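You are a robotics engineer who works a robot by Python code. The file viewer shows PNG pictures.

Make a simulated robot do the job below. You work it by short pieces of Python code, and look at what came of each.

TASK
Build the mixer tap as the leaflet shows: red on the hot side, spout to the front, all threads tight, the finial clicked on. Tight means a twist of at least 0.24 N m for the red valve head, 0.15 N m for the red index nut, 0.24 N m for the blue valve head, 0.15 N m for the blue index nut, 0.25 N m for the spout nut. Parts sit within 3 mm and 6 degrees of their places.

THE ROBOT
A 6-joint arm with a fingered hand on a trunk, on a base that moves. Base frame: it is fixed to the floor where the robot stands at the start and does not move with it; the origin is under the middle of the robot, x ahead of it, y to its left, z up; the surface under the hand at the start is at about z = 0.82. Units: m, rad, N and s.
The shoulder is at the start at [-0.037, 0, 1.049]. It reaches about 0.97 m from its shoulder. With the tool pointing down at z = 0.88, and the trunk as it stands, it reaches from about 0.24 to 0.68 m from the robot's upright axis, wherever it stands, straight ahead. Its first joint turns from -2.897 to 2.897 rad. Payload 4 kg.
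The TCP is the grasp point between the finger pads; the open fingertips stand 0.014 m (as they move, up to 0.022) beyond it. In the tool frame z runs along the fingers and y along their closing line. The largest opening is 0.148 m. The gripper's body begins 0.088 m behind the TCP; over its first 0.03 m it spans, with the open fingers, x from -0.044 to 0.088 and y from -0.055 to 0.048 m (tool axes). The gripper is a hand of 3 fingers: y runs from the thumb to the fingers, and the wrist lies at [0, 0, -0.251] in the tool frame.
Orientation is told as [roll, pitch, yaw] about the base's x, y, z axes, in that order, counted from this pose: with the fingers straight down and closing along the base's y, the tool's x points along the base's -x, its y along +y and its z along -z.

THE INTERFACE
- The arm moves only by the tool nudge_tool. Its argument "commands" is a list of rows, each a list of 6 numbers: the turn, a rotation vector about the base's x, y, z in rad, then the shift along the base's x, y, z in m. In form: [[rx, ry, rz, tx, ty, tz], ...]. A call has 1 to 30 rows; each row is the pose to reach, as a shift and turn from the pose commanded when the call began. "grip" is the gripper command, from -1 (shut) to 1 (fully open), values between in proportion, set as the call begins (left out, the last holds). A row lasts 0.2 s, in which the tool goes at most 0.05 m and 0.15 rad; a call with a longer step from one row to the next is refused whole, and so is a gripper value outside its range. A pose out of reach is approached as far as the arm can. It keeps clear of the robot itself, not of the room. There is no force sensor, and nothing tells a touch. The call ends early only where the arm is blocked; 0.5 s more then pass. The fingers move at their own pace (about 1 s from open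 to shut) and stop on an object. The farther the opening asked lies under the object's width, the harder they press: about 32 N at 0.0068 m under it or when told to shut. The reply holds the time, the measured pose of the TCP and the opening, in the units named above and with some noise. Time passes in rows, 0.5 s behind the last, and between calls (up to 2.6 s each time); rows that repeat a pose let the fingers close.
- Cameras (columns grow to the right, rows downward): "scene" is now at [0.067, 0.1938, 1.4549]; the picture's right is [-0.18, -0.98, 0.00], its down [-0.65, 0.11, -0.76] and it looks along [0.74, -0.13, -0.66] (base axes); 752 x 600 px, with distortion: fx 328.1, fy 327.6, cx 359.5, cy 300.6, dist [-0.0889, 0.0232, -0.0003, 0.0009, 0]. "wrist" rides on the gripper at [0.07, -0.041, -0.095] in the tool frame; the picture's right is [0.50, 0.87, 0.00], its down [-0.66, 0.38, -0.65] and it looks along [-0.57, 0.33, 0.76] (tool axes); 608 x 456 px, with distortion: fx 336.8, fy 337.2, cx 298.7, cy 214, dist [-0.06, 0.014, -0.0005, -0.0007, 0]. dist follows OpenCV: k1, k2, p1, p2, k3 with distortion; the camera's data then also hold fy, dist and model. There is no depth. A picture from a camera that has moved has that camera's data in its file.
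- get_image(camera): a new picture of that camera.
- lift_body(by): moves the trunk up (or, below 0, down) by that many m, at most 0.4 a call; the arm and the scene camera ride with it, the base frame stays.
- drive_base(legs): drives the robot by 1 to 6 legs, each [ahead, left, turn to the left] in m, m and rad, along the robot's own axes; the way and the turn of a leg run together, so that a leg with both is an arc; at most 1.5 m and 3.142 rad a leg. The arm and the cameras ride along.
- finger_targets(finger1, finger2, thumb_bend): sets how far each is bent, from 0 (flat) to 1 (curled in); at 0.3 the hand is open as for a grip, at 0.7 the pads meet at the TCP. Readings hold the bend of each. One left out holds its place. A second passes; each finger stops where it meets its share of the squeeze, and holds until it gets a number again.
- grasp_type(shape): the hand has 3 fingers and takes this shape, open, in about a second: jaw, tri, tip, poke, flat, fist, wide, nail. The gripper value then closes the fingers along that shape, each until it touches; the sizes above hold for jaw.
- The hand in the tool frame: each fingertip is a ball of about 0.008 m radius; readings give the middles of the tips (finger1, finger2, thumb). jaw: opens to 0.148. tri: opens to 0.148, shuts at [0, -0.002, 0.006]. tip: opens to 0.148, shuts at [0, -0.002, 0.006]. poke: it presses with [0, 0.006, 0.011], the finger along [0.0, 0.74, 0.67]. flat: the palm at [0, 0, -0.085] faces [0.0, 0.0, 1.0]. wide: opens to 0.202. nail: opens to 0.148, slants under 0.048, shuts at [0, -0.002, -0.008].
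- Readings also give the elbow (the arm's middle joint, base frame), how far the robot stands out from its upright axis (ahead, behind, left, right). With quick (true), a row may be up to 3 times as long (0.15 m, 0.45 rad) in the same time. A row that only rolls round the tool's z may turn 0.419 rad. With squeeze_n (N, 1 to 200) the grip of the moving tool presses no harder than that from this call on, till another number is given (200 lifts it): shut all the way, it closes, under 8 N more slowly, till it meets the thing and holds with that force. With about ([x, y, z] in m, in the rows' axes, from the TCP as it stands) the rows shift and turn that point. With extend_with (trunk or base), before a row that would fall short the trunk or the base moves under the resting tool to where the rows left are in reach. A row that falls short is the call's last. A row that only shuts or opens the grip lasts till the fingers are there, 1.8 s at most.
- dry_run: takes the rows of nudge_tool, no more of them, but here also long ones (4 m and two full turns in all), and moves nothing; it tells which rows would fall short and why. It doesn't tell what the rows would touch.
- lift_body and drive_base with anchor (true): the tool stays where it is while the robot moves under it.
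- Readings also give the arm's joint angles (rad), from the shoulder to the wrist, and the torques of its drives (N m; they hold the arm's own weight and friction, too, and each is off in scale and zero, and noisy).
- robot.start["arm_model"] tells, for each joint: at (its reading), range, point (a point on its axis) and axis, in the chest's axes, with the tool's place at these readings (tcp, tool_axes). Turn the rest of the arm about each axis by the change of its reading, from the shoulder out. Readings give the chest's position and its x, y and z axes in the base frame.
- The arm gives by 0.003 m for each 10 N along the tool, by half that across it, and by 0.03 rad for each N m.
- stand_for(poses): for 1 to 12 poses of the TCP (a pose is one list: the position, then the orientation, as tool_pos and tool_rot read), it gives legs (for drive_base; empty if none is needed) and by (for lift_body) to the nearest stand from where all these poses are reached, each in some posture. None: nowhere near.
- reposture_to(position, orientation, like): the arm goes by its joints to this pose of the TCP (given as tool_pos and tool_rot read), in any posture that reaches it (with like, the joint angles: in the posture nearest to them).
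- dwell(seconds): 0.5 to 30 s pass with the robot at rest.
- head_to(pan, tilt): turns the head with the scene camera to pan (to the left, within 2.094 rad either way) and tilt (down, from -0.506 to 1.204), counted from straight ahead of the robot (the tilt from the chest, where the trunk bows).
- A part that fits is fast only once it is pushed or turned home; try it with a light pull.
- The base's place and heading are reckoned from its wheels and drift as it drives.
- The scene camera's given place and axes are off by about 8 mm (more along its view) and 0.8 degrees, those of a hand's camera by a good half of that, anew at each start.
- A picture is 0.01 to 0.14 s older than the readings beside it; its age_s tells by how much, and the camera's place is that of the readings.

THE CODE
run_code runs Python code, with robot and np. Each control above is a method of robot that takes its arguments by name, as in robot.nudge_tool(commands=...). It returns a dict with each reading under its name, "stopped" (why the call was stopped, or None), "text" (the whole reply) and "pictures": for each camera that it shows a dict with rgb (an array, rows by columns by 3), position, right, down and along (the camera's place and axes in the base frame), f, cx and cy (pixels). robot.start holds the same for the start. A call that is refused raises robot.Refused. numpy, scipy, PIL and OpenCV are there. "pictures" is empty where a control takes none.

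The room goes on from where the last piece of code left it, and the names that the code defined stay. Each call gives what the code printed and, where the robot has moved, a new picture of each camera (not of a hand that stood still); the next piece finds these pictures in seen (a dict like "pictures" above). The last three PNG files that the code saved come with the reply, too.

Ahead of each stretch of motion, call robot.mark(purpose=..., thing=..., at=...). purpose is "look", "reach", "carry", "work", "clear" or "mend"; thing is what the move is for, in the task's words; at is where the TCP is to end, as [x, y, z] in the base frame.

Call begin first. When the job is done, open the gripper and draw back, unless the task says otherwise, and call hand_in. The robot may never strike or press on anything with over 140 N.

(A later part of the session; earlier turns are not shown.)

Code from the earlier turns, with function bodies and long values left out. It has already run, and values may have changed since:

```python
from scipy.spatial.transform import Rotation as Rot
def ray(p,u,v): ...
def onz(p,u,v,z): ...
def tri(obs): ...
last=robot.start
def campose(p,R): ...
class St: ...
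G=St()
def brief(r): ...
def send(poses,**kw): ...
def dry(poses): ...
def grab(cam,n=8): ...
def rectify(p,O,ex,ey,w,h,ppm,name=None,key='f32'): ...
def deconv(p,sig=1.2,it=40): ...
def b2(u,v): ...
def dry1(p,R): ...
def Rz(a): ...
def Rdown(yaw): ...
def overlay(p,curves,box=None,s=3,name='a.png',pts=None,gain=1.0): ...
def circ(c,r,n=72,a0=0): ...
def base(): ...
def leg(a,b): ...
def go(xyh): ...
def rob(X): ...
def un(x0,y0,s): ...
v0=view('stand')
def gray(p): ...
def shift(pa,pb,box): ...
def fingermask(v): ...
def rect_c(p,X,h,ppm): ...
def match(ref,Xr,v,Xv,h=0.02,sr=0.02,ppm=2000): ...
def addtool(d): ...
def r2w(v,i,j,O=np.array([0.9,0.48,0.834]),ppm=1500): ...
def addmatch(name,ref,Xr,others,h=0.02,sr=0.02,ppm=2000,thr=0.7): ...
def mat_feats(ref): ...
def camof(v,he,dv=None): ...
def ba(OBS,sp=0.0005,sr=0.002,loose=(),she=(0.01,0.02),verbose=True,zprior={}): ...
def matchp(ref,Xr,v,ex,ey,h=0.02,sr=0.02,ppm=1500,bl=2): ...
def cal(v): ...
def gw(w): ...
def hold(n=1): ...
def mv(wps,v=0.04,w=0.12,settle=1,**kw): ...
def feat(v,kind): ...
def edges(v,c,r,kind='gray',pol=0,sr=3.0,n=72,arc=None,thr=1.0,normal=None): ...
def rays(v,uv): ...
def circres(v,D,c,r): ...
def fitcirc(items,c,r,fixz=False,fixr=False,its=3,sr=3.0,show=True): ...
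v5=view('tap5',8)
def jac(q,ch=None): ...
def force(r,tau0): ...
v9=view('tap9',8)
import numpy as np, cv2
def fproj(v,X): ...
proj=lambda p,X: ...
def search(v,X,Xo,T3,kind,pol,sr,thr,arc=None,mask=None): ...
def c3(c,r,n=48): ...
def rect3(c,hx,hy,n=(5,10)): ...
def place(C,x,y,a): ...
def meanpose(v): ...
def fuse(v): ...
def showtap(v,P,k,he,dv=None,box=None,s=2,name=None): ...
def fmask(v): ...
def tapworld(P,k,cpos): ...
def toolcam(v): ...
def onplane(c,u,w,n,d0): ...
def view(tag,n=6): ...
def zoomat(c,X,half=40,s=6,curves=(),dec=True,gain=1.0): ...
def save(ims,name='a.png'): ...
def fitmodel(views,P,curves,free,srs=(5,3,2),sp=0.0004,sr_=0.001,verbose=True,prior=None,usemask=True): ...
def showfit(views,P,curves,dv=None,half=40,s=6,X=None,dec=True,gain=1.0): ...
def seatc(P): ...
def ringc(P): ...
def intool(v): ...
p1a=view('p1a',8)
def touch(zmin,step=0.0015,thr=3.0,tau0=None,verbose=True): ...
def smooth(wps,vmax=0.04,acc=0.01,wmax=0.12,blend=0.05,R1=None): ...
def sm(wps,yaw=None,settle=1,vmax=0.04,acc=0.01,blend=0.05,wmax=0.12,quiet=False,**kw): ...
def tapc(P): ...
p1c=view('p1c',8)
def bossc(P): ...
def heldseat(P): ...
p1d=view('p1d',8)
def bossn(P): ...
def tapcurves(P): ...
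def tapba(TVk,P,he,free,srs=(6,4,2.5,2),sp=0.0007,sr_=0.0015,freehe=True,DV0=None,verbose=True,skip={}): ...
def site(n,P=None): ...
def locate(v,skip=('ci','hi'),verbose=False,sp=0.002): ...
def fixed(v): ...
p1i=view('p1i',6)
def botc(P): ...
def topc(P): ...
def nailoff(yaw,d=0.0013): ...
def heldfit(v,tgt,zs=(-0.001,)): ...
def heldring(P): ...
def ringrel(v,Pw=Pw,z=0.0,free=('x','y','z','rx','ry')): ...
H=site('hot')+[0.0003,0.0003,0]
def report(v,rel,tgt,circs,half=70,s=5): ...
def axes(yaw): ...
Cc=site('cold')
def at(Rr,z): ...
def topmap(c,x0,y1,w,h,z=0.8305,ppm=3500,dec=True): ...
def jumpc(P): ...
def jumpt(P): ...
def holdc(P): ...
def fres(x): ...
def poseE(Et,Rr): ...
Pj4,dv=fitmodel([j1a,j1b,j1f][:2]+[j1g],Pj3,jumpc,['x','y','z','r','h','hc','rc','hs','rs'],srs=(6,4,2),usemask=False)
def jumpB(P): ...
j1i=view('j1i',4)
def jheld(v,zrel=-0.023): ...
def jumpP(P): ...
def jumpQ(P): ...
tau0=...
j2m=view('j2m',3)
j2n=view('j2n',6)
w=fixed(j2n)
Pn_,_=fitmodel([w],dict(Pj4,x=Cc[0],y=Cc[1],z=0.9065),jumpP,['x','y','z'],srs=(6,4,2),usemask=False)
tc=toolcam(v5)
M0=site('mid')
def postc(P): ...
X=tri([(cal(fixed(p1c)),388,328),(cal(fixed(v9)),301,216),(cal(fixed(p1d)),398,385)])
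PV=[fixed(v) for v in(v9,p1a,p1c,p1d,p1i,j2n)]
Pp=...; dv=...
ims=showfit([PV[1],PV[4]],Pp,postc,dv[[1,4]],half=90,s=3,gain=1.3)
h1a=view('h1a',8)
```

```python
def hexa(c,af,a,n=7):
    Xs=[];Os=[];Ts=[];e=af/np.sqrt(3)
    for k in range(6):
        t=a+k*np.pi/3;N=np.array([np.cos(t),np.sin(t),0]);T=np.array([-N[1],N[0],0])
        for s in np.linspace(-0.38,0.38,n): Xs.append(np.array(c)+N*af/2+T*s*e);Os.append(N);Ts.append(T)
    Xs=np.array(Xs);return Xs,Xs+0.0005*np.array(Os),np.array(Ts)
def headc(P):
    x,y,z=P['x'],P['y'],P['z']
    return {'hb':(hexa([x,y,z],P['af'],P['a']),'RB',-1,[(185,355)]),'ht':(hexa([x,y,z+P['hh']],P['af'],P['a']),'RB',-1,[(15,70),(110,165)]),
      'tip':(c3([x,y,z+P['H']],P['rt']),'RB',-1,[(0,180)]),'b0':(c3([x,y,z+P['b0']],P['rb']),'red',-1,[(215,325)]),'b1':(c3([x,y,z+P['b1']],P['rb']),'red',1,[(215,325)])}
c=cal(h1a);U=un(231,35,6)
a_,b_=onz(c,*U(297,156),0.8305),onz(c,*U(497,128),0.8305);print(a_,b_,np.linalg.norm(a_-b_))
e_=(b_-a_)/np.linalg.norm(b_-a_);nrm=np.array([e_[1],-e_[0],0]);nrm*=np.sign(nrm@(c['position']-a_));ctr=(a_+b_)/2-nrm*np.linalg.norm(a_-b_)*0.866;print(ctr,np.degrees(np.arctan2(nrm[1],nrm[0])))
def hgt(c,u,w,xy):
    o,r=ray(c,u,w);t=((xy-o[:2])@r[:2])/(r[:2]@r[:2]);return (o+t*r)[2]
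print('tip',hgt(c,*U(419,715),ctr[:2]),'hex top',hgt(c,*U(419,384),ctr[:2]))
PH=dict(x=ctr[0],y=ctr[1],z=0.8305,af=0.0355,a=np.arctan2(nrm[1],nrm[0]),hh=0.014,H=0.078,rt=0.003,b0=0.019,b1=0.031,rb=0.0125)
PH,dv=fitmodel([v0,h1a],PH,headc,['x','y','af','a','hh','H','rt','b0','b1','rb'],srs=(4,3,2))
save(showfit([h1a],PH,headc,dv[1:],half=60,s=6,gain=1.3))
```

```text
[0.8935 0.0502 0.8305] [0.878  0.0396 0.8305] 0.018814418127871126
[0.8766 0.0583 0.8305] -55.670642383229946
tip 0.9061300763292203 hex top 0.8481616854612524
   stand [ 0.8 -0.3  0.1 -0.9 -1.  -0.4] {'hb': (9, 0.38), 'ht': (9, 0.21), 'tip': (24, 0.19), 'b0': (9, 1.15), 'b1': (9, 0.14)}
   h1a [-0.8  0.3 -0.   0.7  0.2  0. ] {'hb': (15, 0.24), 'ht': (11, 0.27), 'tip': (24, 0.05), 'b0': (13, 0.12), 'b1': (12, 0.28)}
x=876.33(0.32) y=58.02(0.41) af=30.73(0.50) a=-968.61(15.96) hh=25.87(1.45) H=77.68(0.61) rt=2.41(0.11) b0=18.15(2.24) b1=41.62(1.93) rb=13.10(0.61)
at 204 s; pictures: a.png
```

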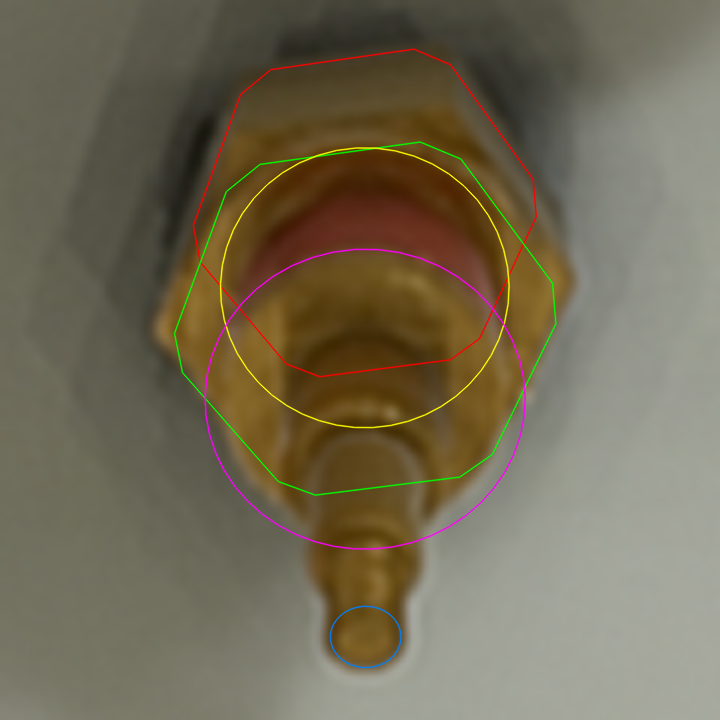

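```python
YR=1.647;off=G.p-h1a['pt'];print(off*1000)
T=np.array([0.8766,0.0581,0.872])+[off[0],off[1],0]
r=sm([T+[0,0,0.04],T],yaw=YR,vmax=0.02,acc=0.008,settle=2,blend=0.02,grip=gw(0.048));h1b=view('h1b',6)
def headc(P):
    x,y,z=P['x'],P['y'],P['z']
    return {'hb':(hexa([x,y,z],P['af'],P['a']),'RB',-1,[(250,290)]),'ht':(hexa([x,y,z+P['hh']],P['af'],P['a']),'RB',-1,[(15,50),(130,165)]),
      'tip':(c3([x,y,z+P['H']],P['rt']),'RB',-1,[(0,180)]),'b0':(c3([x,y,z+P['b0']],P['rb']),'red',-1,[(215,325)]),'b1':(c3([x,y,z+P['b1']],P['rb']),'red',1,[(215,325)])}
PH=dict(PH,x=0.8766,y=0.0581,af=0.033,hh=0.0175,b0=0.0235,b1=0.034,rb=0.0118,H=0.0765,rt=0.003)
im=showfit([h1b],PH,headc,half=100,s=4,gain=1.3,X=[0.8766,0.0581,0.865])
PH,dv=fitmodel([h1a,h1b],PH,headc,['x','y','af','a','hh','H','rt','b0','b1','rb'],srs=(5,3,2))
save(im+showfit([h1b],PH,headc,dv[1:],half=100,s=4,gain=1.3,X=[0.8766,0.0581,0.865]));print((np.array([PH['x'],PH['y'],0.8305])-h1b['pt']-dv[1,:3])*1000)
```

```text
[-2.1458  0.4963  0.7647]
8 p [0.8761 0.0583 0.8711] rpy [0.    0.005 1.646] w 0.0481 q [ 0.12  0.68  0.    1.96  0.02  0.44 -1.66] stop None t 206.1
   h1a [ 0.1  0.   0.1  0.  -0.3 -0. ] {'hb': (7, 0.06), 'ht': (11, 0.22), 'tip': (24, 0.06), 'b0': (14, 0.42), 'b1': (14, 0.21)}
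   h1b [-0.1 -0.  -0.1  0.3 -0.4  0. ] {'hb': (7, 0.07), 'ht': (6, 0.31), 'tip': (4, 0.43), 'b0': (6, 0.22), 'b1': (14, 0.14)}
x=877.22(0.34) y=57.72(0.42) af=31.02(0.71) a=-975.08(13.42) hh=24.97(1.48) H=77.80(0.56) rt=2.49(0.12) b0=23.91(0.94) b1=35.85(0.81) rb=11.21(0.22)
[  2.0717  -0.8425 -40.5261]
at 206 s; pictures: scene, wrist, a.png
```

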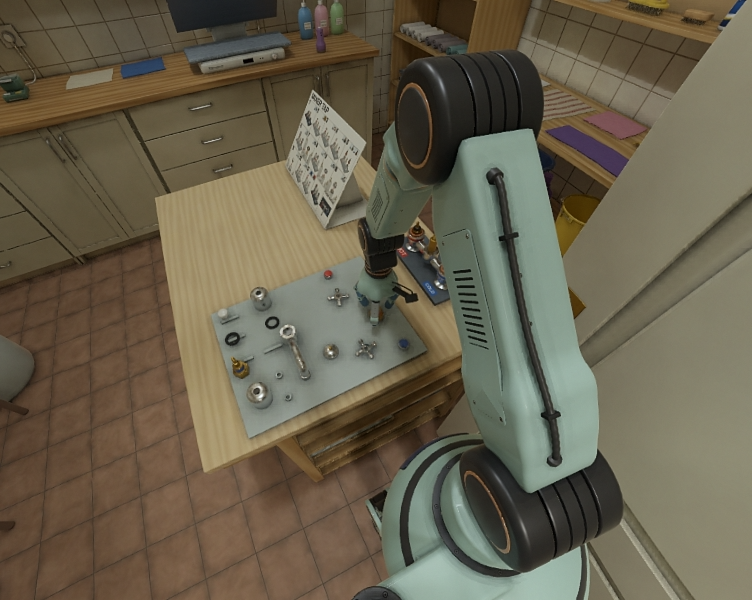

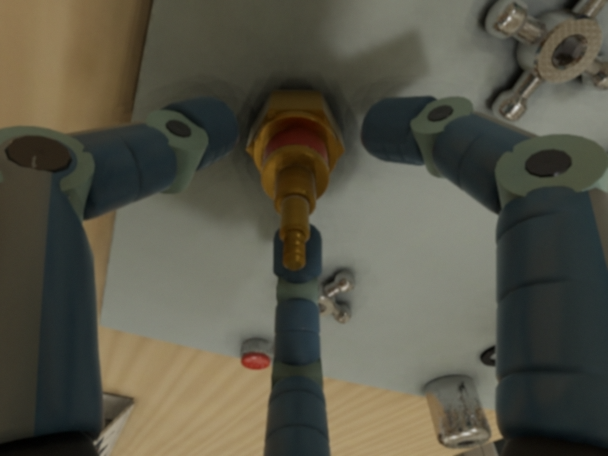

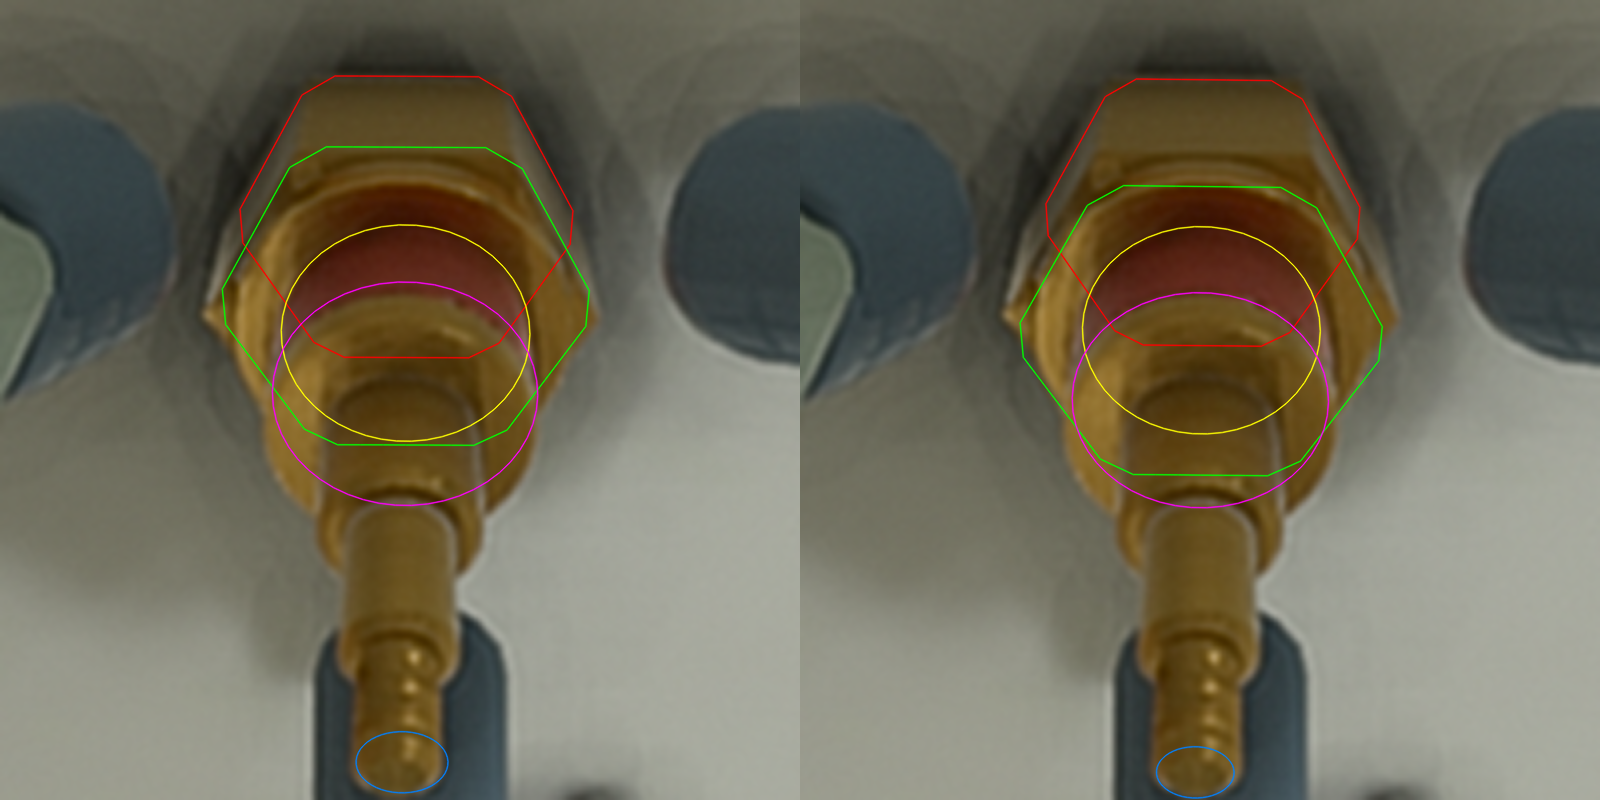

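```python
r=sm([G.p+[0.0016,-0.0006,0.8475-G.p[2]]],vmax=0.01,acc=0.006,settle=0);r=send(hold(2),grip=-1,squeeze_n=20);print(brief(r),r['fingertips']);h1c=view('h1c',4)
robot.mark(purpose='carry',thing='red valve head',at=[float(H[0]),float(H[1]),0.922])
r=mv([(G.p+[0,0,0.018],None,0.009)],settle=0);h1d=view('h1d',4);print(r['fingertips'],h1c['pt'])
def headh(P):
    n=Rot.from_rotvec([P['rx'],P['ry'],0]).as_matrix();c=np.array([P['x'],P['y'],P['z']])
    def T_(C): return C[0]@n.T+c,C[1]@n.T+c,C[2]@n.T
    return {'hb':(T_(hexa([0,0,0],0.0335,P['a'])),'RB',-1,[(250,290)]),'tip':(T_(c3([0,0,0.0772],0.0028)),'RB',-1,[(0,180)]),
       'b0':(T_(c3([0,0,0.024],0.0115)),'red',-1,[(215,325)]),'b1':(T_(c3([0,0,0.036],0.0115)),'red',1,[(215,325)]),'sh':(T_(c3([0,0,0.038],0.0122)),'RB',-1,[(0,50),(130,180)]),'sp':(T_(c3([0,0,0.0645],0.0045)),'RB',-1,[(0,30),(150,180)])}
ims=[]
for v in(h1c,h1d):
    p=v['pt'];P_=dict(x=p[0],y=p[1],z=p[2]+0.8305-h1c['pt'][2],rx=0,ry=0,a=YR+np.radians(210))
    ims+=showfit([v],P_,headh,half=150,s=2.5,gain=1.3,X=p+[0,0,0.02])
save(ims)
```

```text
5 p [0.8769 0.0573 0.848 ] rpy [0.    0.005 1.646] w 0.0481 q [ 0.13  0.73  0.    1.96  0.02  0.39 -1.67] stop None t 207.4
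p [0.8771 0.0571 0.846 ] rpy [-0.003  0.004  1.643] w 0.0307 q [ 0.13  0.73  0.    1.96  0.02  0.39 -1.67] stop None t 208.7 [[0.0181, 0.0117, 0.0052], [-0.021, 0.0115, 0.0049], [0.0003, -0.0213, 0.0053]]
p [0.8768 0.0568 0.8658] rpy [-0.003  0.004  1.643] w 0.0306 q [ 0.13  0.69  0.    1.96  0.02  0.43 -1.67] stop None t 209.5
[[0.0181, 0.0117, 0.0052], [-0.021, 0.0115, 0.0049], [0.0003, -0.0213, 0.0053]] [0.877  0.0578 0.8463]
at 210 s; pictures: scene, wrist, a.png
```

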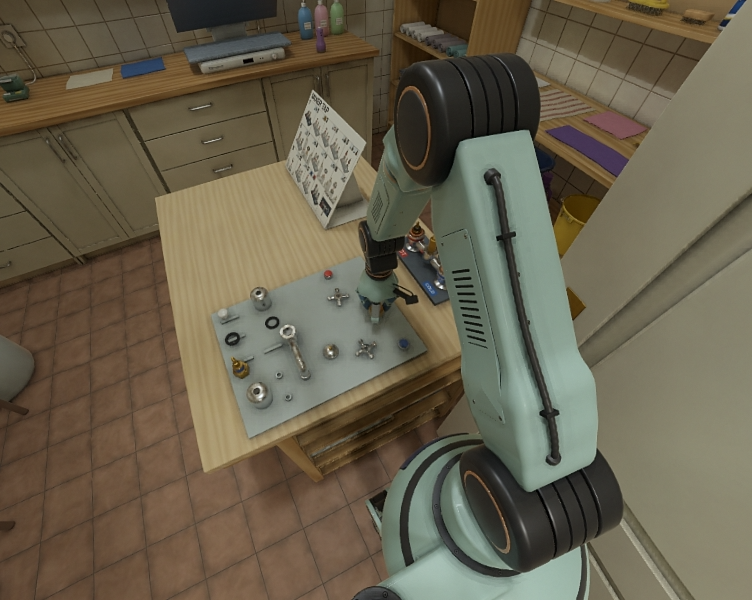

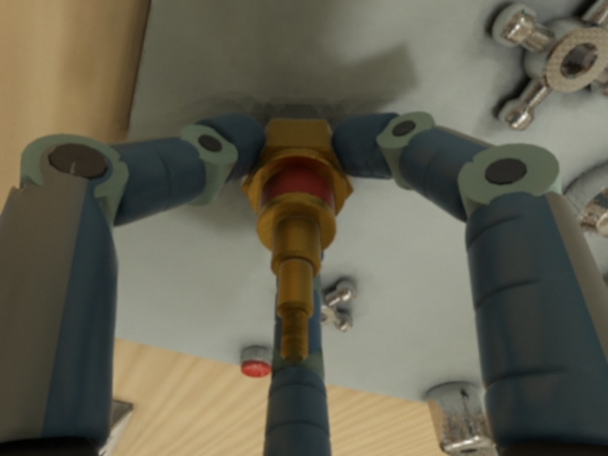

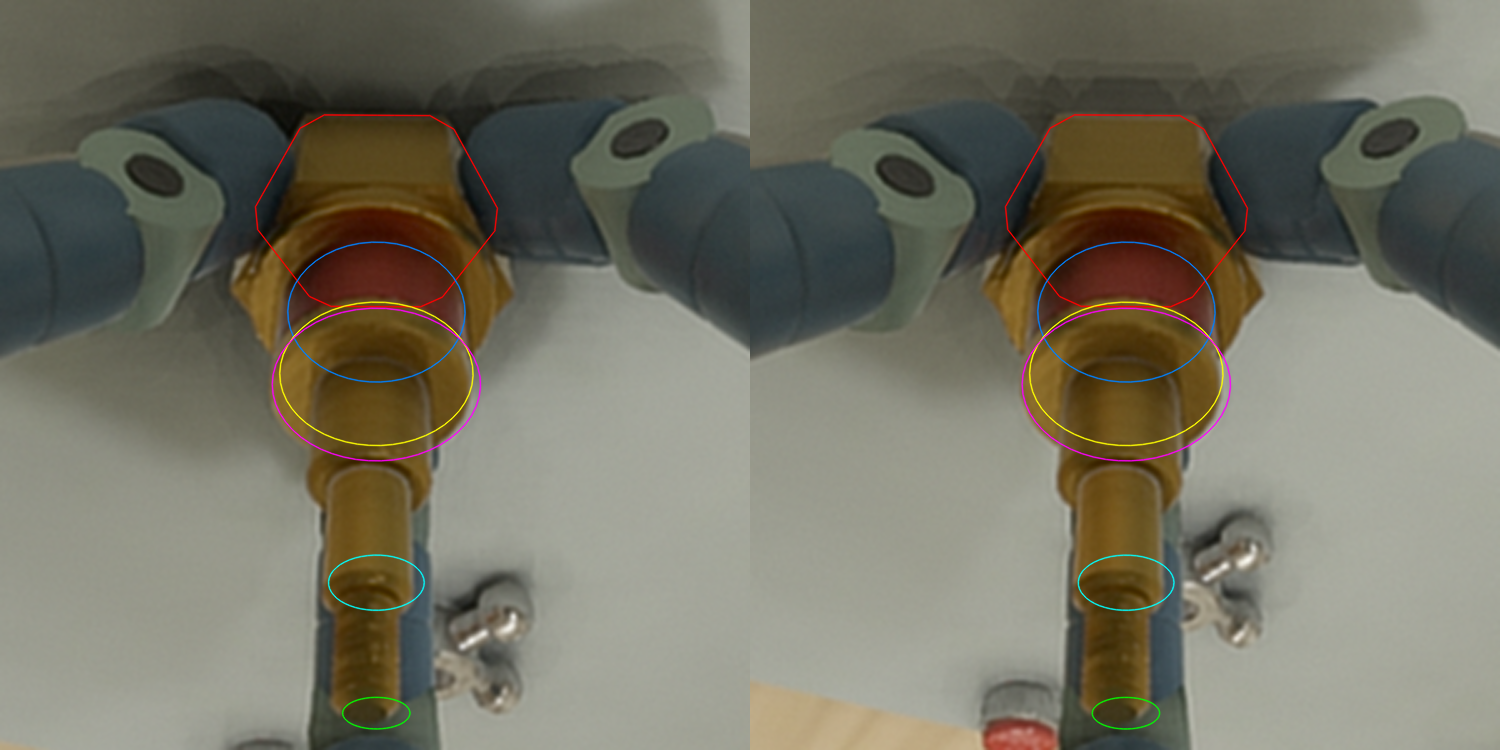

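```python
RH=Rz(-YR)@(-0.0003*axes(YR)[0]+[0,0,-0.0158]);YS=2.3
T=np.r_[H[:2],0.953]+[-0.0015,-0.0003,0]
r=sm([[G.p[0],G.p[1],0.975],[0.97,0.22,0.98],[T[0]-0.005,T[1],0.975],T],yaw=YS,vmax=0.035,acc=0.008,settle=2,blend=0.04);h1e=view('h1e',8);print(r['joint torques'])
print(locate(h1e,verbose=True))
d,im=report(h1e,RH,H,([0.014,0.0194],[(0.0167,0)]),80,4);save([im])
```

```text
18 p [1.0759 0.2575 0.9532] rpy [ 0.001 -0.004  2.297] w 0.0306 q [ 0.42  1.06  0.    0.82  0.03  1.19 -2.61] stop None t 213.4
[0.53, -27.9, 0.19, -7.49, -0.09, -0.09, -0.06]
h1e [-0.4 -0.9  1.8  0.1  0.2  0.7] {'lc': (13, 0.17), 'pl': (17, 0.14)}

[1.0752 0.2575 0.9552]
cmd [1.0737 0.2579 0.953 ] true [1.0752 0.2575 0.9552] target - part [ -0.08   0.41 -34.59]
at 213 s; pictures: scene, wrist, a.png
```

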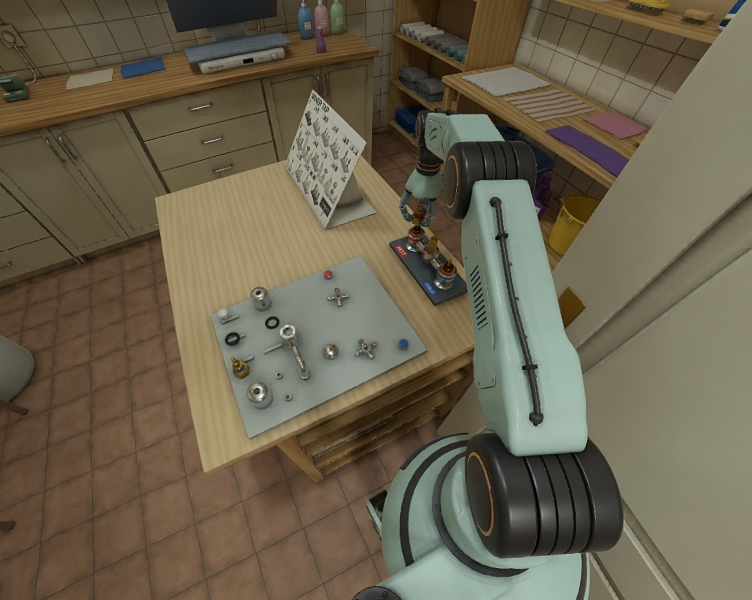

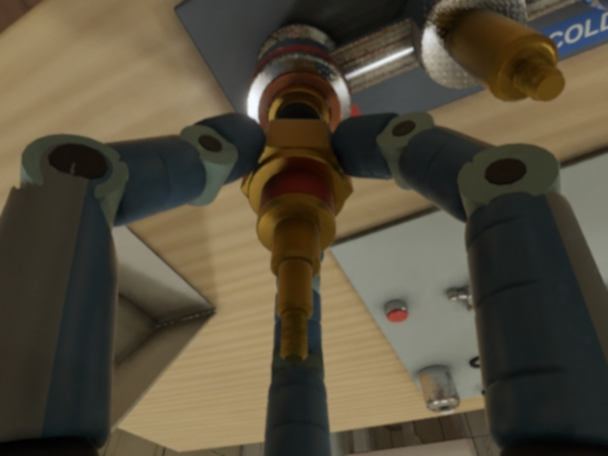

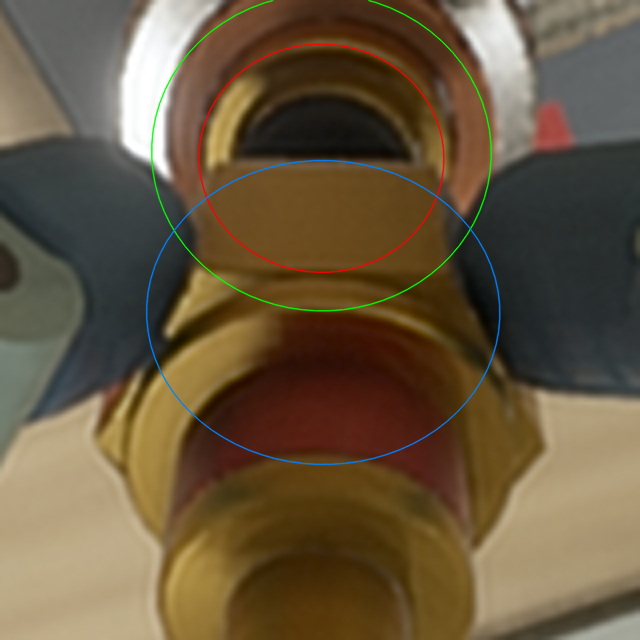

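```python
tau0=np.array(last['joint torques']);xy=G.p[:2]+[-0.0001,0.0003]
r=send([(np.r_[xy,z],G.R) for z in(0.949,0.944,0.939)]);print(force(r,tau0))
print(touch(0.912,step=0.003,thr=3.0,tau0=tau0));h1f=view('h1f',6);print(locate(h1f),h1f['pt'],last['joint torques'])
save([zoomat(cal(h1f),h1f['pt']-[0,0,0.015],80,4,gain=1.3)[0]])
```

```text
[-0.2599  0.2032  0.0671]
 z 0.936 [1.0755, 0.2581, 0.9354] [-0.   0.3 -0.3] 0.0306
 z 0.933 [1.0751, 0.2573, 0.933] [-0.1  0.1 -0.8] 0.0306
 z 0.93 [1.075, 0.2573, 0.9298] [-0.1  0.2 -0.2] 0.0306
 z 0.927 [1.0754, 0.2585, 0.9275] [-0.   0.2 -0.3] 0.0306
 z 0.924 [1.0765, 0.2565, 0.9252] [-0.1  0.2 -0.1] 0.0306
 z 0.921 [1.0743, 0.2578, 0.9222] [ 0.6  0.3 -3.5] 0.0306
(True, array([ 0.6335,  0.2518, -3.4585]))
[1.0744 0.2585 0.9231] [1.0752 0.2582 0.9224] [1.34, -26.07, 0.42, -6.23, -0.15, -0.21, -0.06]
at 217 s; pictures: scene, wrist, a.png
```

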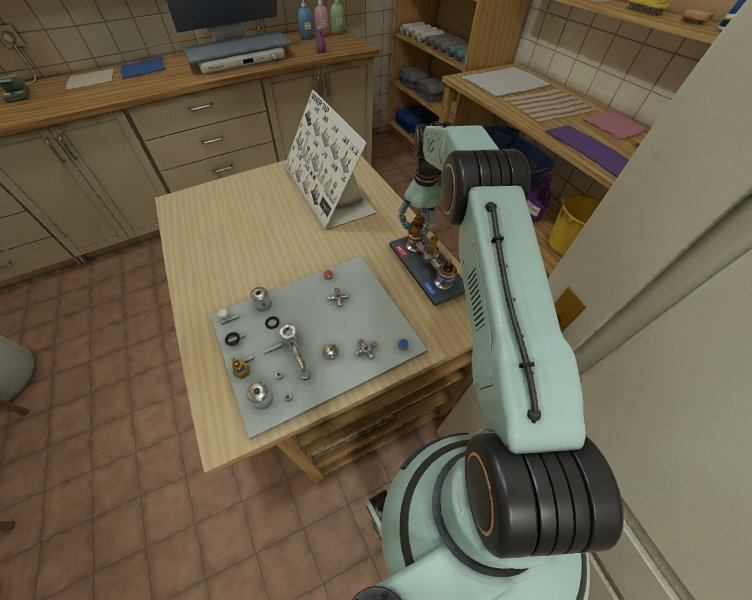

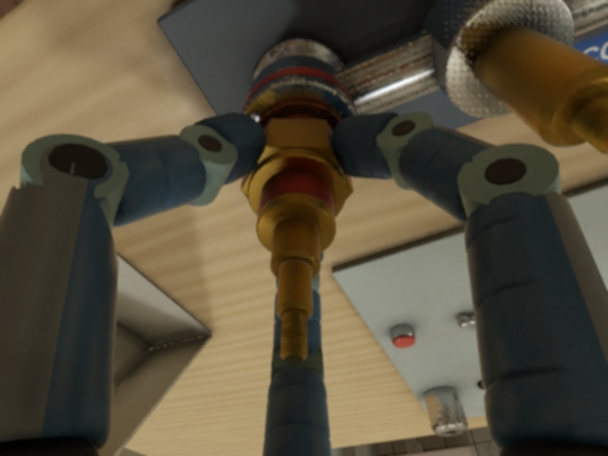

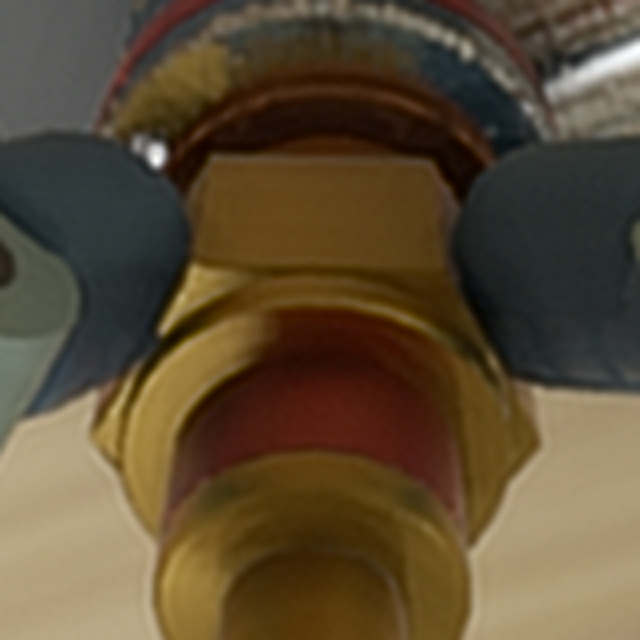

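```python
robot.mark(purpose='work',thing='red valve head: screw it on',at=[float(H[0]),float(H[1]),0.917])
G.yaw=YS
def turn(dy,dz=0.0,step=0.3,**kw):
    n=max(1,int(np.ceil(abs(dy)/step)));p0=G.p.copy();y0=G.yaw
    r=send([(p0+[0,0,dz*(i/n)],Rdown(y0+dy*i/n)) for i in range(1,n+1)],**kw);G.yaw=y0+dy
    if r['stopped']: G.yaw=y0+((r['tool_rot'][2]-y0+np.pi)%(2*np.pi)-np.pi)
    return r
def st(r,tau0):
    F=force(r,tau0);ye=(r['tool_rot'][2]-G.yaw+np.pi)%(2*np.pi)-np.pi
    print('yaw %.2f err %.3f zc %.4f p %s F %s t7 %.2f w %.4f q7 %.2f'%(G.yaw,ye,G.p[2],np.array(r['tool_pos']),np.round(F,1),r['joint torques'][6]-tau0[6],r['width'],r['joint angles'][6]));return F
for k in range(4):
    r=turn(-0.8,-0.0003);F=st(r,tau0)
    if abs(r['joint torques'][6]-tau0[6])>0.25: break
h1g=view('h1g',4);print(locate(h1g),h1g['pt'])
```

```text
yaw 1.50 err -0.002 zc 0.9207 p [1.0752 0.2566 0.9211] F [ 0.7  2.6 -0.9] t7 0.03 w 0.0306 q7 -1.81
yaw 0.70 err -0.003 zc 0.9204 p [1.0743 0.2572 0.9214] F [ 0.8  2.8 -0.7] t7 -0.01 w 0.0308 q7 -1.01
yaw -0.10 err 0.001 zc 0.9201 p [1.0743 0.2573 0.9198] F [ 0.3  0.9 -3.2] t7 -0.01 w 0.0308 q7 -0.21
yaw -0.90 err -0.001 zc 0.9198 p [1.0746 0.259  0.9209] F [ 1.8 -2.2 -3.8] t7 0.05 w 0.0308 q7 0.59
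[1.0749 0.2582 0.9202] [1.0743 0.259  0.9206]
at 221 s; pictures: scene, wrist
```

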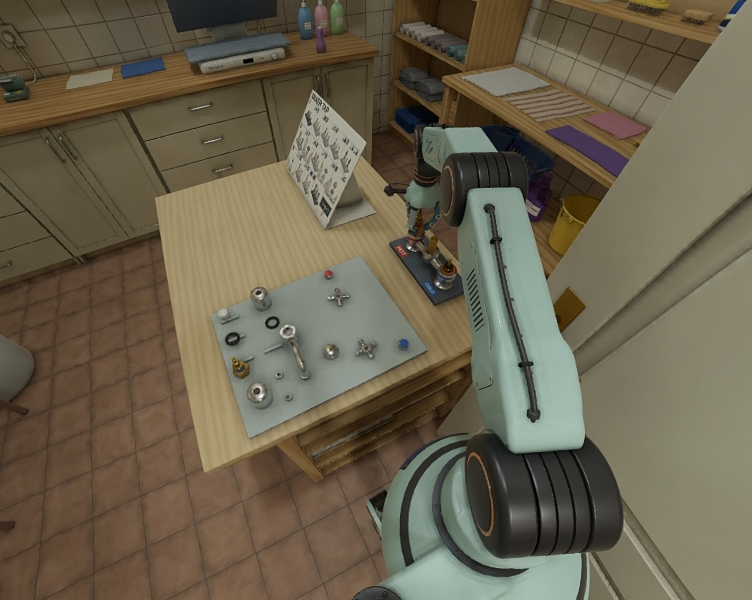

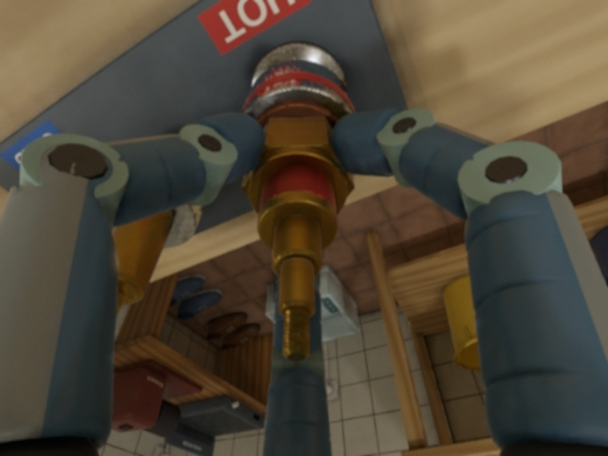

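```python
for k in range(6):
    r=turn(-0.38,-0.00022,step=0.2);F=st(r,tau0)
    if abs(r['joint torques'][6]-tau0[6])>0.15: break
h1h=view('h1h',4);print(locate(h1h,verbose=True),h1h['pt'])
```

```text
yaw -1.28 err -0.002 zc 0.9196 p [1.0748 0.2591 0.9208] F [-0.6 -3.2 -3.8] t7 -0.01 w 0.0308 q7 0.97
yaw -1.66 err -0.007 zc 0.9194 p [1.0755 0.2583 0.9195] F [-0.6 -3.6 -3.8] t7 0.10 w 0.0308 q7 1.36
yaw -2.04 err -0.002 zc 0.9191 p [1.0759 0.2583 0.9194] F [-1.2 -2.8 -3.8] t7 0.02 w 0.0306 q7 1.73
yaw -2.42 err -0.003 zc 0.9189 p [1.0773 0.2589 0.9197] F [-1.2 -2.9 -4.3] t7 -0.01 w 0.0306 q7 2.11
yaw -2.80 err -0.008 zc 0.9187 p [1.0775 0.2586 0.9197] F [-3.4 -1.5 -3.7] t7 0.00 w 0.0306 q7 2.49
yaw -3.18 err -0.004 zc 0.9185 p [1.0756 0.2578 0.9202] F [-2.3 -0.  -3.5] t7 0.04 w 0.0307 q7 2.87
h1h [-1.1 -0.4 -0.4 -0.2 -0.1 -0.1] {'pl': (33, 0.06)}

[1.0754 0.2578 0.9199] [1.0766 0.2582 0.9202]
at 226 s; pictures: scene, wrist
```

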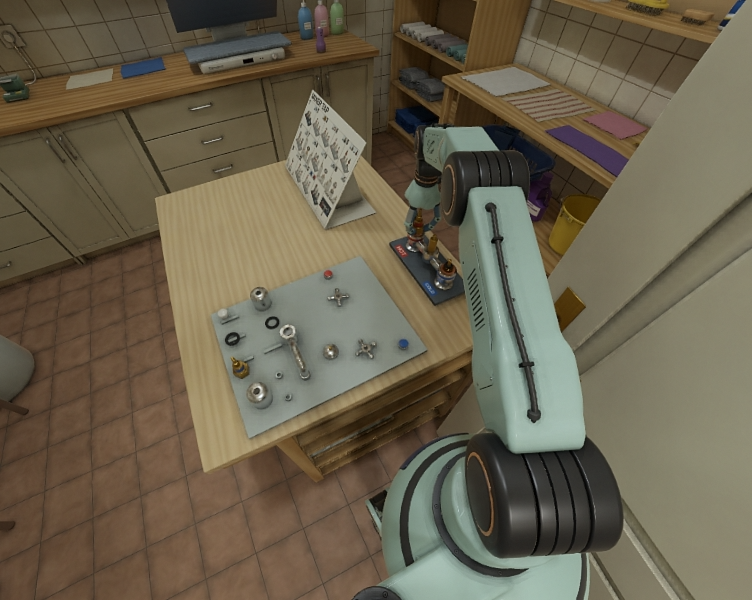

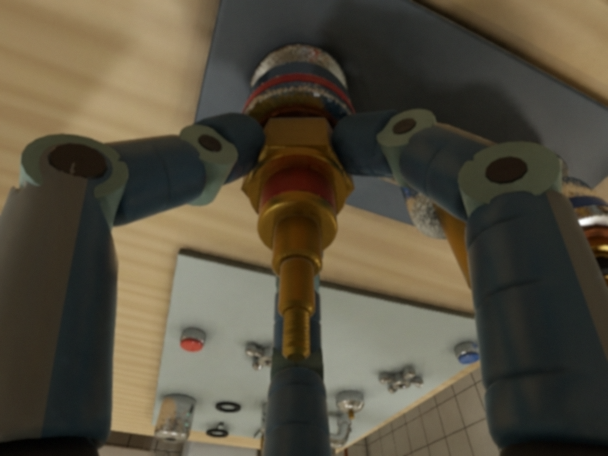

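```python
z_=G.p[2];r=send([(np.r_[G.p[:2],0.923],G.R)]*2);st(r,tau0);h1i=view('h1i',4);print(locate(h1i),h1i['pt'])
```

```text
yaw -3.18 err -0.004 zc 0.9230 p [1.0756 0.2576 0.9206] F [-3.4 -2.2  2.3] t7 0.04 w 0.0306 q7 2.87
[1.0751 0.2576 0.9202] [1.0759 0.2583 0.9206]
at 227 s; pictures: scene, wrist
```

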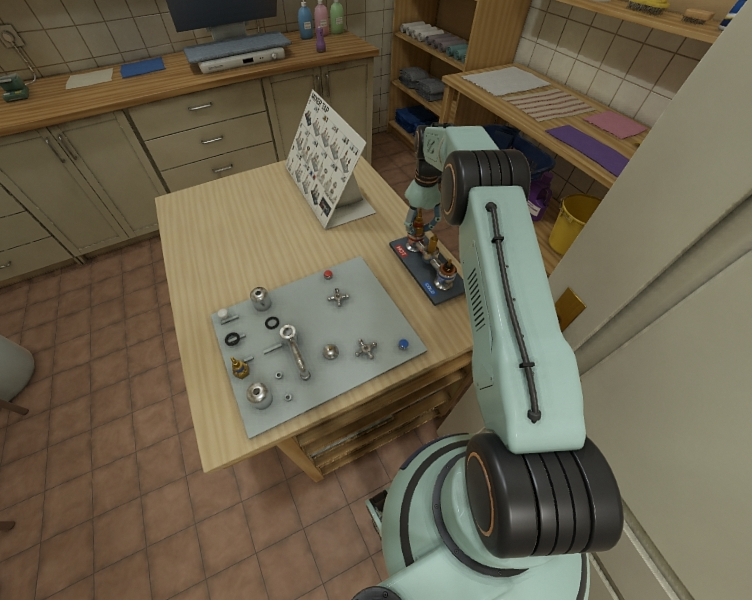

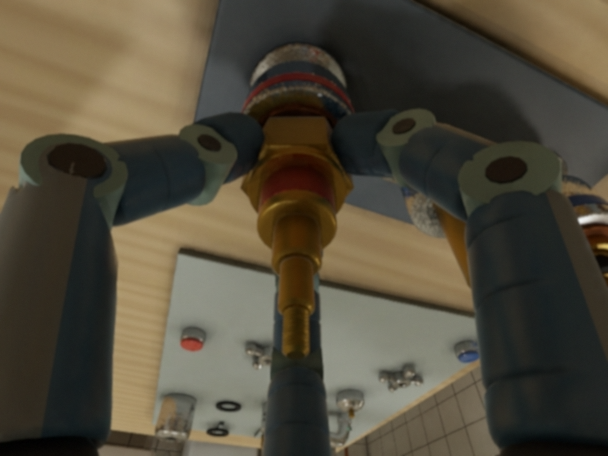

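```python
def regrip(z,wopen,back,sq):
    r=send([(np.r_[G.p[:2],z],G.R)]*2,grip=gw(wopen));print('open w',r['width'])
    r=turn(back,0,step=0.41);t0=np.array(r['joint torques'])
    r=send(hold(2),grip=-1,squeeze_n=sq);print('shut',brief(r),r['fingertips']);return t0
def screw(total,step,pitch,tau0,lim,sub=0.2):
    done=0
    while done<total-1e-6:
        s=min(step,total-done);r=turn(-s,-pitch*s/(2*np.pi),step=sub);done+=s;st(r,tau0)
        if r['joint torques'][6]-tau0[6]>lim or r['joint torques'][6]-tau0[6]<-lim or r['stopped']: return True
    return False
tau0=regrip(0.920,0.045,5*np.pi/3,20);print(tau0);tau0[6]=-0.05
print(screw(5.2,0.52,0.0015,tau0,0.17,sub=0.26));h1j=view('h1j',4);print(locate(h1j),h1j['pt'])
```

```text
open w 0.0469
shut p [1.0747 0.2572 0.9191] rpy [0.002 0.001 2.057] w 0.0283 q [ 0.42  1.11  0.    0.83  0.03  1.14 -2.37] stop None t 231.9 [[0.0185, 0.0099, 0.0062], [-0.0196, 0.0109, 0.0055], [0.0006, -0.0232, 0.006]]
[  0.66 -27.07  -0.04  -6.74  -0.08  -0.12  -0.03]
yaw 1.54 err 0.000 zc 0.9199 p [1.0744 0.2577 0.919 ] F [ 0.4 -0.2  0.5] t7 0.00 w 0.0283 q7 -1.85
yaw 1.02 err 0.000 zc 0.9198 p [1.0734 0.2574 0.9185] F [ 2.3 -1.1  2.9] t7 -0.03 w 0.0283 q7 -1.33
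yaw 0.50 err -0.003 zc 0.9196 p [1.0735 0.2578 0.9182] F [ 2.5 -1.7  3.4] t7 0.02 w 0.0286 q7 -0.80
yaw -0.02 err -0.001 zc 0.9195 p [1.0735 0.2588 0.9179] F [ 2.4 -1.3  3.7] t7 0.07 w 0.0286 q7 -0.28
yaw -0.54 err -0.004 zc 0.9194 p [1.0738 0.2591 0.9178] F [ 1.3 -2.5  3.5] t7 0.10 w 0.0286 q7 0.24
yaw -1.06 err -0.001 zc 0.9193 p [1.0754 0.2581 0.9183] F [ 0.  -2.3  3.3] t7 0.06 w 0.0286 q7 0.75
yaw -1.58 err 0.002 zc 0.9191 p [1.0757 0.2579 0.9182] F [-0.8 -2.2  2.7] t7 0.07 w 0.0286 q7 1.27
yaw -2.10 err 0.001 zc 0.9190 p [1.0767 0.2579 0.9172] F [-1.1 -2.1  3.4] t7 0.09 w 0.0286 q7 1.79
yaw -2.62 err 0.001 zc 0.9189 p [1.0766 0.2574 0.917 ] F [-2.9 -1.6  3. ] t7 0.02 w 0.0286 q7 2.31
yaw -3.14 err 0.002 zc 0.9188 p [1.0759 0.2567 0.9186] F [-2.3  1.1  3.1] t7 0.05 w 0.0284 q7 2.83
False
[1.0747 0.2571 0.9178] [1.0764 0.2569 0.9186]
at 240 s; pictures: scene, wrist
```

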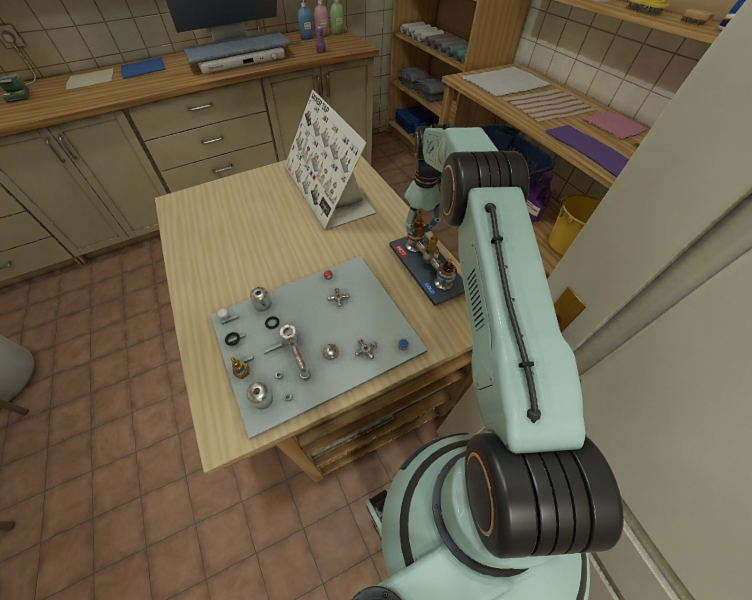

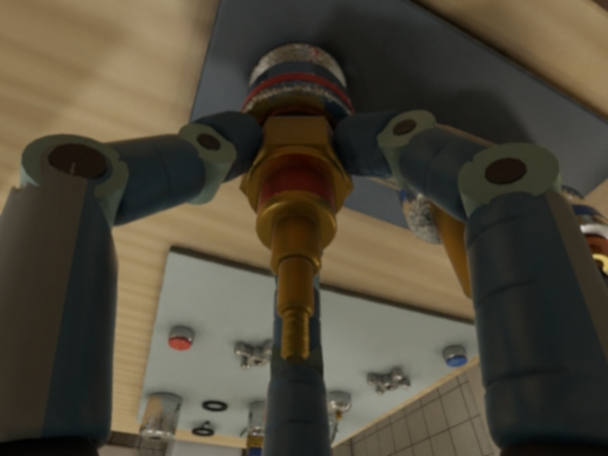

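```python
tau0=regrip(0.9175,0.045,5*np.pi/3,20);tau0[6]=-0.05
print(screw(5.2,0.35,0.0018,tau0,0.17,sub=0.18));h1k=view('h1k',4);print(locate(h1k),h1k['pt'])
```

```text
open w 0.0463
shut p [1.0762 0.2581 0.9178] rpy [0.002 0.002 2.087] w 0.0283 q [ 0.42  1.12  0.    0.82  0.03  1.15 -2.4 ] stop None t 245.9 [[0.0189, 0.0115, 0.0057], [-0.0193, 0.0112, 0.006], [-0.0003, -0.0215, 0.0064]]
yaw 1.74 err -0.003 zc 0.9174 p [1.0762 0.258  0.9176] F [-0.6 -1.1  0.5] t7 0.03 w 0.0285 q7 -2.05
yaw 1.39 err 0.000 zc 0.9173 p [1.0763 0.2577 0.9176] F [-0.6 -0.7  0.2] t7 0.00 w 0.0283 q7 -1.70
yaw 1.04 err 0.000 zc 0.9172 p [1.0749 0.258  0.9177] F [-1.3  0.3 -0.3] t7 0.04 w 0.0282 q7 -1.35
yaw 0.69 err 0.000 zc 0.9171 p [1.0749 0.2579 0.9176] F [-0.2 -0.1 -0. ] t7 0.03 w 0.0282 q7 -1.00
yaw 0.34 err -0.002 zc 0.9170 p [1.0749 0.2578 0.9175] F [-0.2 -0.3  0. ] t7 0.02 w 0.0282 q7 -0.65
yaw -0.01 err 0.000 zc 0.9169 p [1.0747 0.2577 0.9174] F [ 0.  -0.1 -0.4] t7 0.04 w 0.0282 q7 -0.30
yaw -0.36 err -0.004 zc 0.9168 p [1.0746 0.2578 0.9173] F [-0.4 -0.4 -0.1] t7 0.04 w 0.0282 q7 0.05
yaw -0.71 err 0.003 zc 0.9167 p [1.0746 0.2578 0.9172] F [-0.5 -0.5 -0.4] t7 0.02 w 0.0282 q7 0.40
yaw -1.06 err -0.002 zc 0.9166 p [1.0746 0.2578 0.9172] F [-0.2 -0.7 -0.1] t7 0.00 w 0.0282 q7 0.75
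yaw -1.41 err -0.001 zc 0.9165 p [1.074  0.2586 0.9167] F [-0.3 -0.3 -0.1] t7 -0.02 w 0.0282 q7 1.10
yaw -1.76 err -0.003 zc 0.9164 p [1.074  0.2587 0.9166] F [-0.3 -0.2 -0.6] t7 -0.03 w 0.0282 q7 1.45
yaw -2.11 err -0.001 zc 0.9163 p [1.0741 0.2587 0.9165] F [-0.3 -0.2 -0.6] t7 0.02 w 0.0282 q7 1.79
yaw -2.46 err 0.001 zc 0.9162 p [1.0741 0.2587 0.9164] F [-0.4 -0.2 -0.1] t7 0.06 w 0.0282 q7 2.14
yaw -2.81 err 0.000 zc 0.9161 p [1.0742 0.2587 0.9162] F [ 0.7 -0.4 -2.8] t7 0.00 w 0.0283 q7 2.50
yaw -3.11 err 0.002 zc 0.9160 p [1.0754 0.2569 0.9161] F [ 0.6 -0.1 -2.9] t7 0.02 w 0.0282 q7 2.79
False
[1.0741 0.2576 0.916 ] [1.0757 0.2575 0.9166]
at 257 s; pictures: scene, wrist
```

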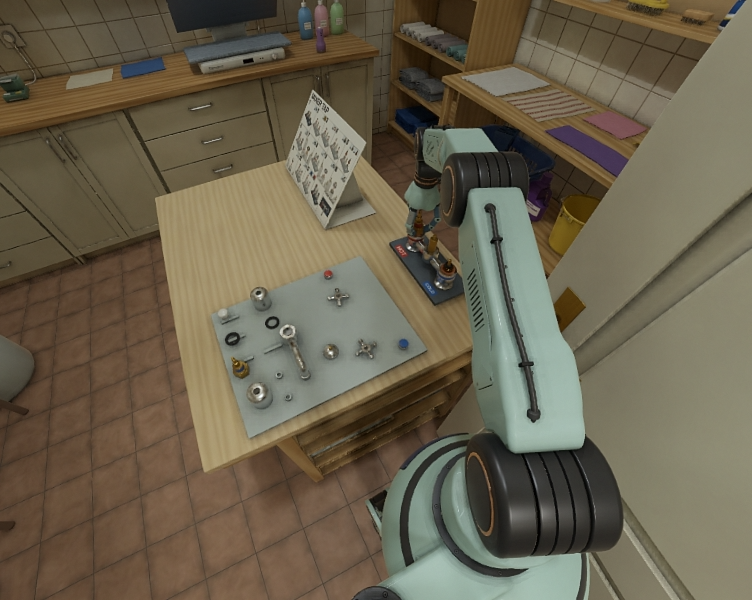

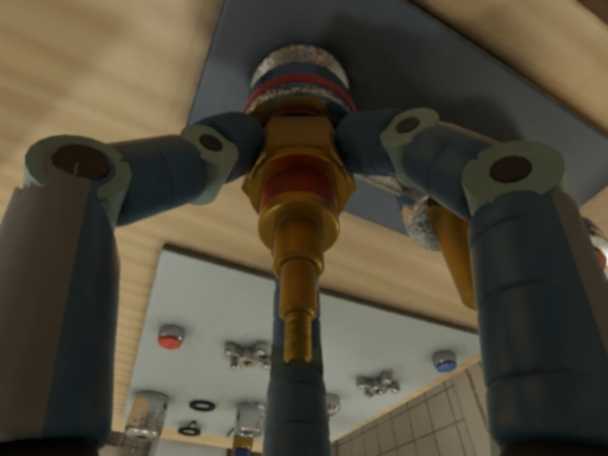

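```python
tau0=regrip(0.9165,0.045,5*np.pi/3,20);tau0[6]=-0.04
print(screw(5.2,0.35,0.0018,tau0,0.15,sub=0.18));h1l=view('h1l',4);print(locate(h1l),h1l['pt'])
```

```text
open w 0.045
shut p [1.075  0.257  0.9165] rpy [ 0.001 -0.001  2.129] w 0.0282 q [ 0.42  1.12  0.    0.83  0.03  1.14 -2.44] stop None t 262.9 [[0.0184, 0.0118, 0.0058], [-0.0192, 0.0108, 0.0058], [0.0002, -0.0224, 0.0064]]
yaw 1.78 err 0.003 zc 0.9164 p [1.0749 0.2569 0.9163] F [-1.1 -2.5  1.8] t7 -0.03 w 0.0280 q7 -2.09
yaw 1.43 err -0.002 zc 0.9163 p [1.0745 0.2569 0.9162] F [-2.2 -2.  -0.2] t7 0.06 w 0.0280 q7 -1.74
yaw 1.08 err 0.001 zc 0.9162 p [1.0748 0.2569 0.9162] F [-0.6 -0.  -0.9] t7 -0.03 w 0.0282 q7 -1.39
yaw 0.73 err -0.001 zc 0.9161 p [1.0749 0.2569 0.9163] F [-0.1  0.6  1.2] t7 0.05 w 0.0280 q7 -1.04
yaw 0.38 err -0.005 zc 0.9160 p [1.0747 0.257  0.9162] F [-0.3  0.2  0.9] t7 0.02 w 0.0278 q7 -0.68
yaw 0.03 err -0.005 zc 0.9159 p [1.0746 0.2571 0.9161] F [-1.2  0.2  0.3] t7 0.05 w 0.0278 q7 -0.34
yaw -0.32 err -0.001 zc 0.9158 p [1.0743 0.257  0.9154] F [-1.5  0.2  0.3] t7 -0.02 w 0.0279 q7 0.02
yaw -0.67 err 0.001 zc 0.9157 p [1.0745 0.2569 0.9154] F [-1.  -0.2 -0.5] t7 -0.06 w 0.0278 q7 0.36
yaw -1.02 err 0.000 zc 0.9156 p [1.0747 0.2568 0.9154] F [-0.8 -0.4 -0.9] t7 0.03 w 0.0274 q7 0.71
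yaw -1.37 err 0.003 zc 0.9155 p [1.0744 0.2566 0.9152] F [-2.6  2.1 -0.5] t7 0.15 w 0.0275 q7 1.06
yaw -1.72 err 0.006 zc 0.9154 p [1.0754 0.2563 0.9152] F [-2.1  5.4 -0.6] t7 0.51 w 0.0274 q7 1.40
True
[1.0747 0.2559 0.9154] [1.0754 0.2562 0.9153]
at 272 s; pictures: scene, wrist
```

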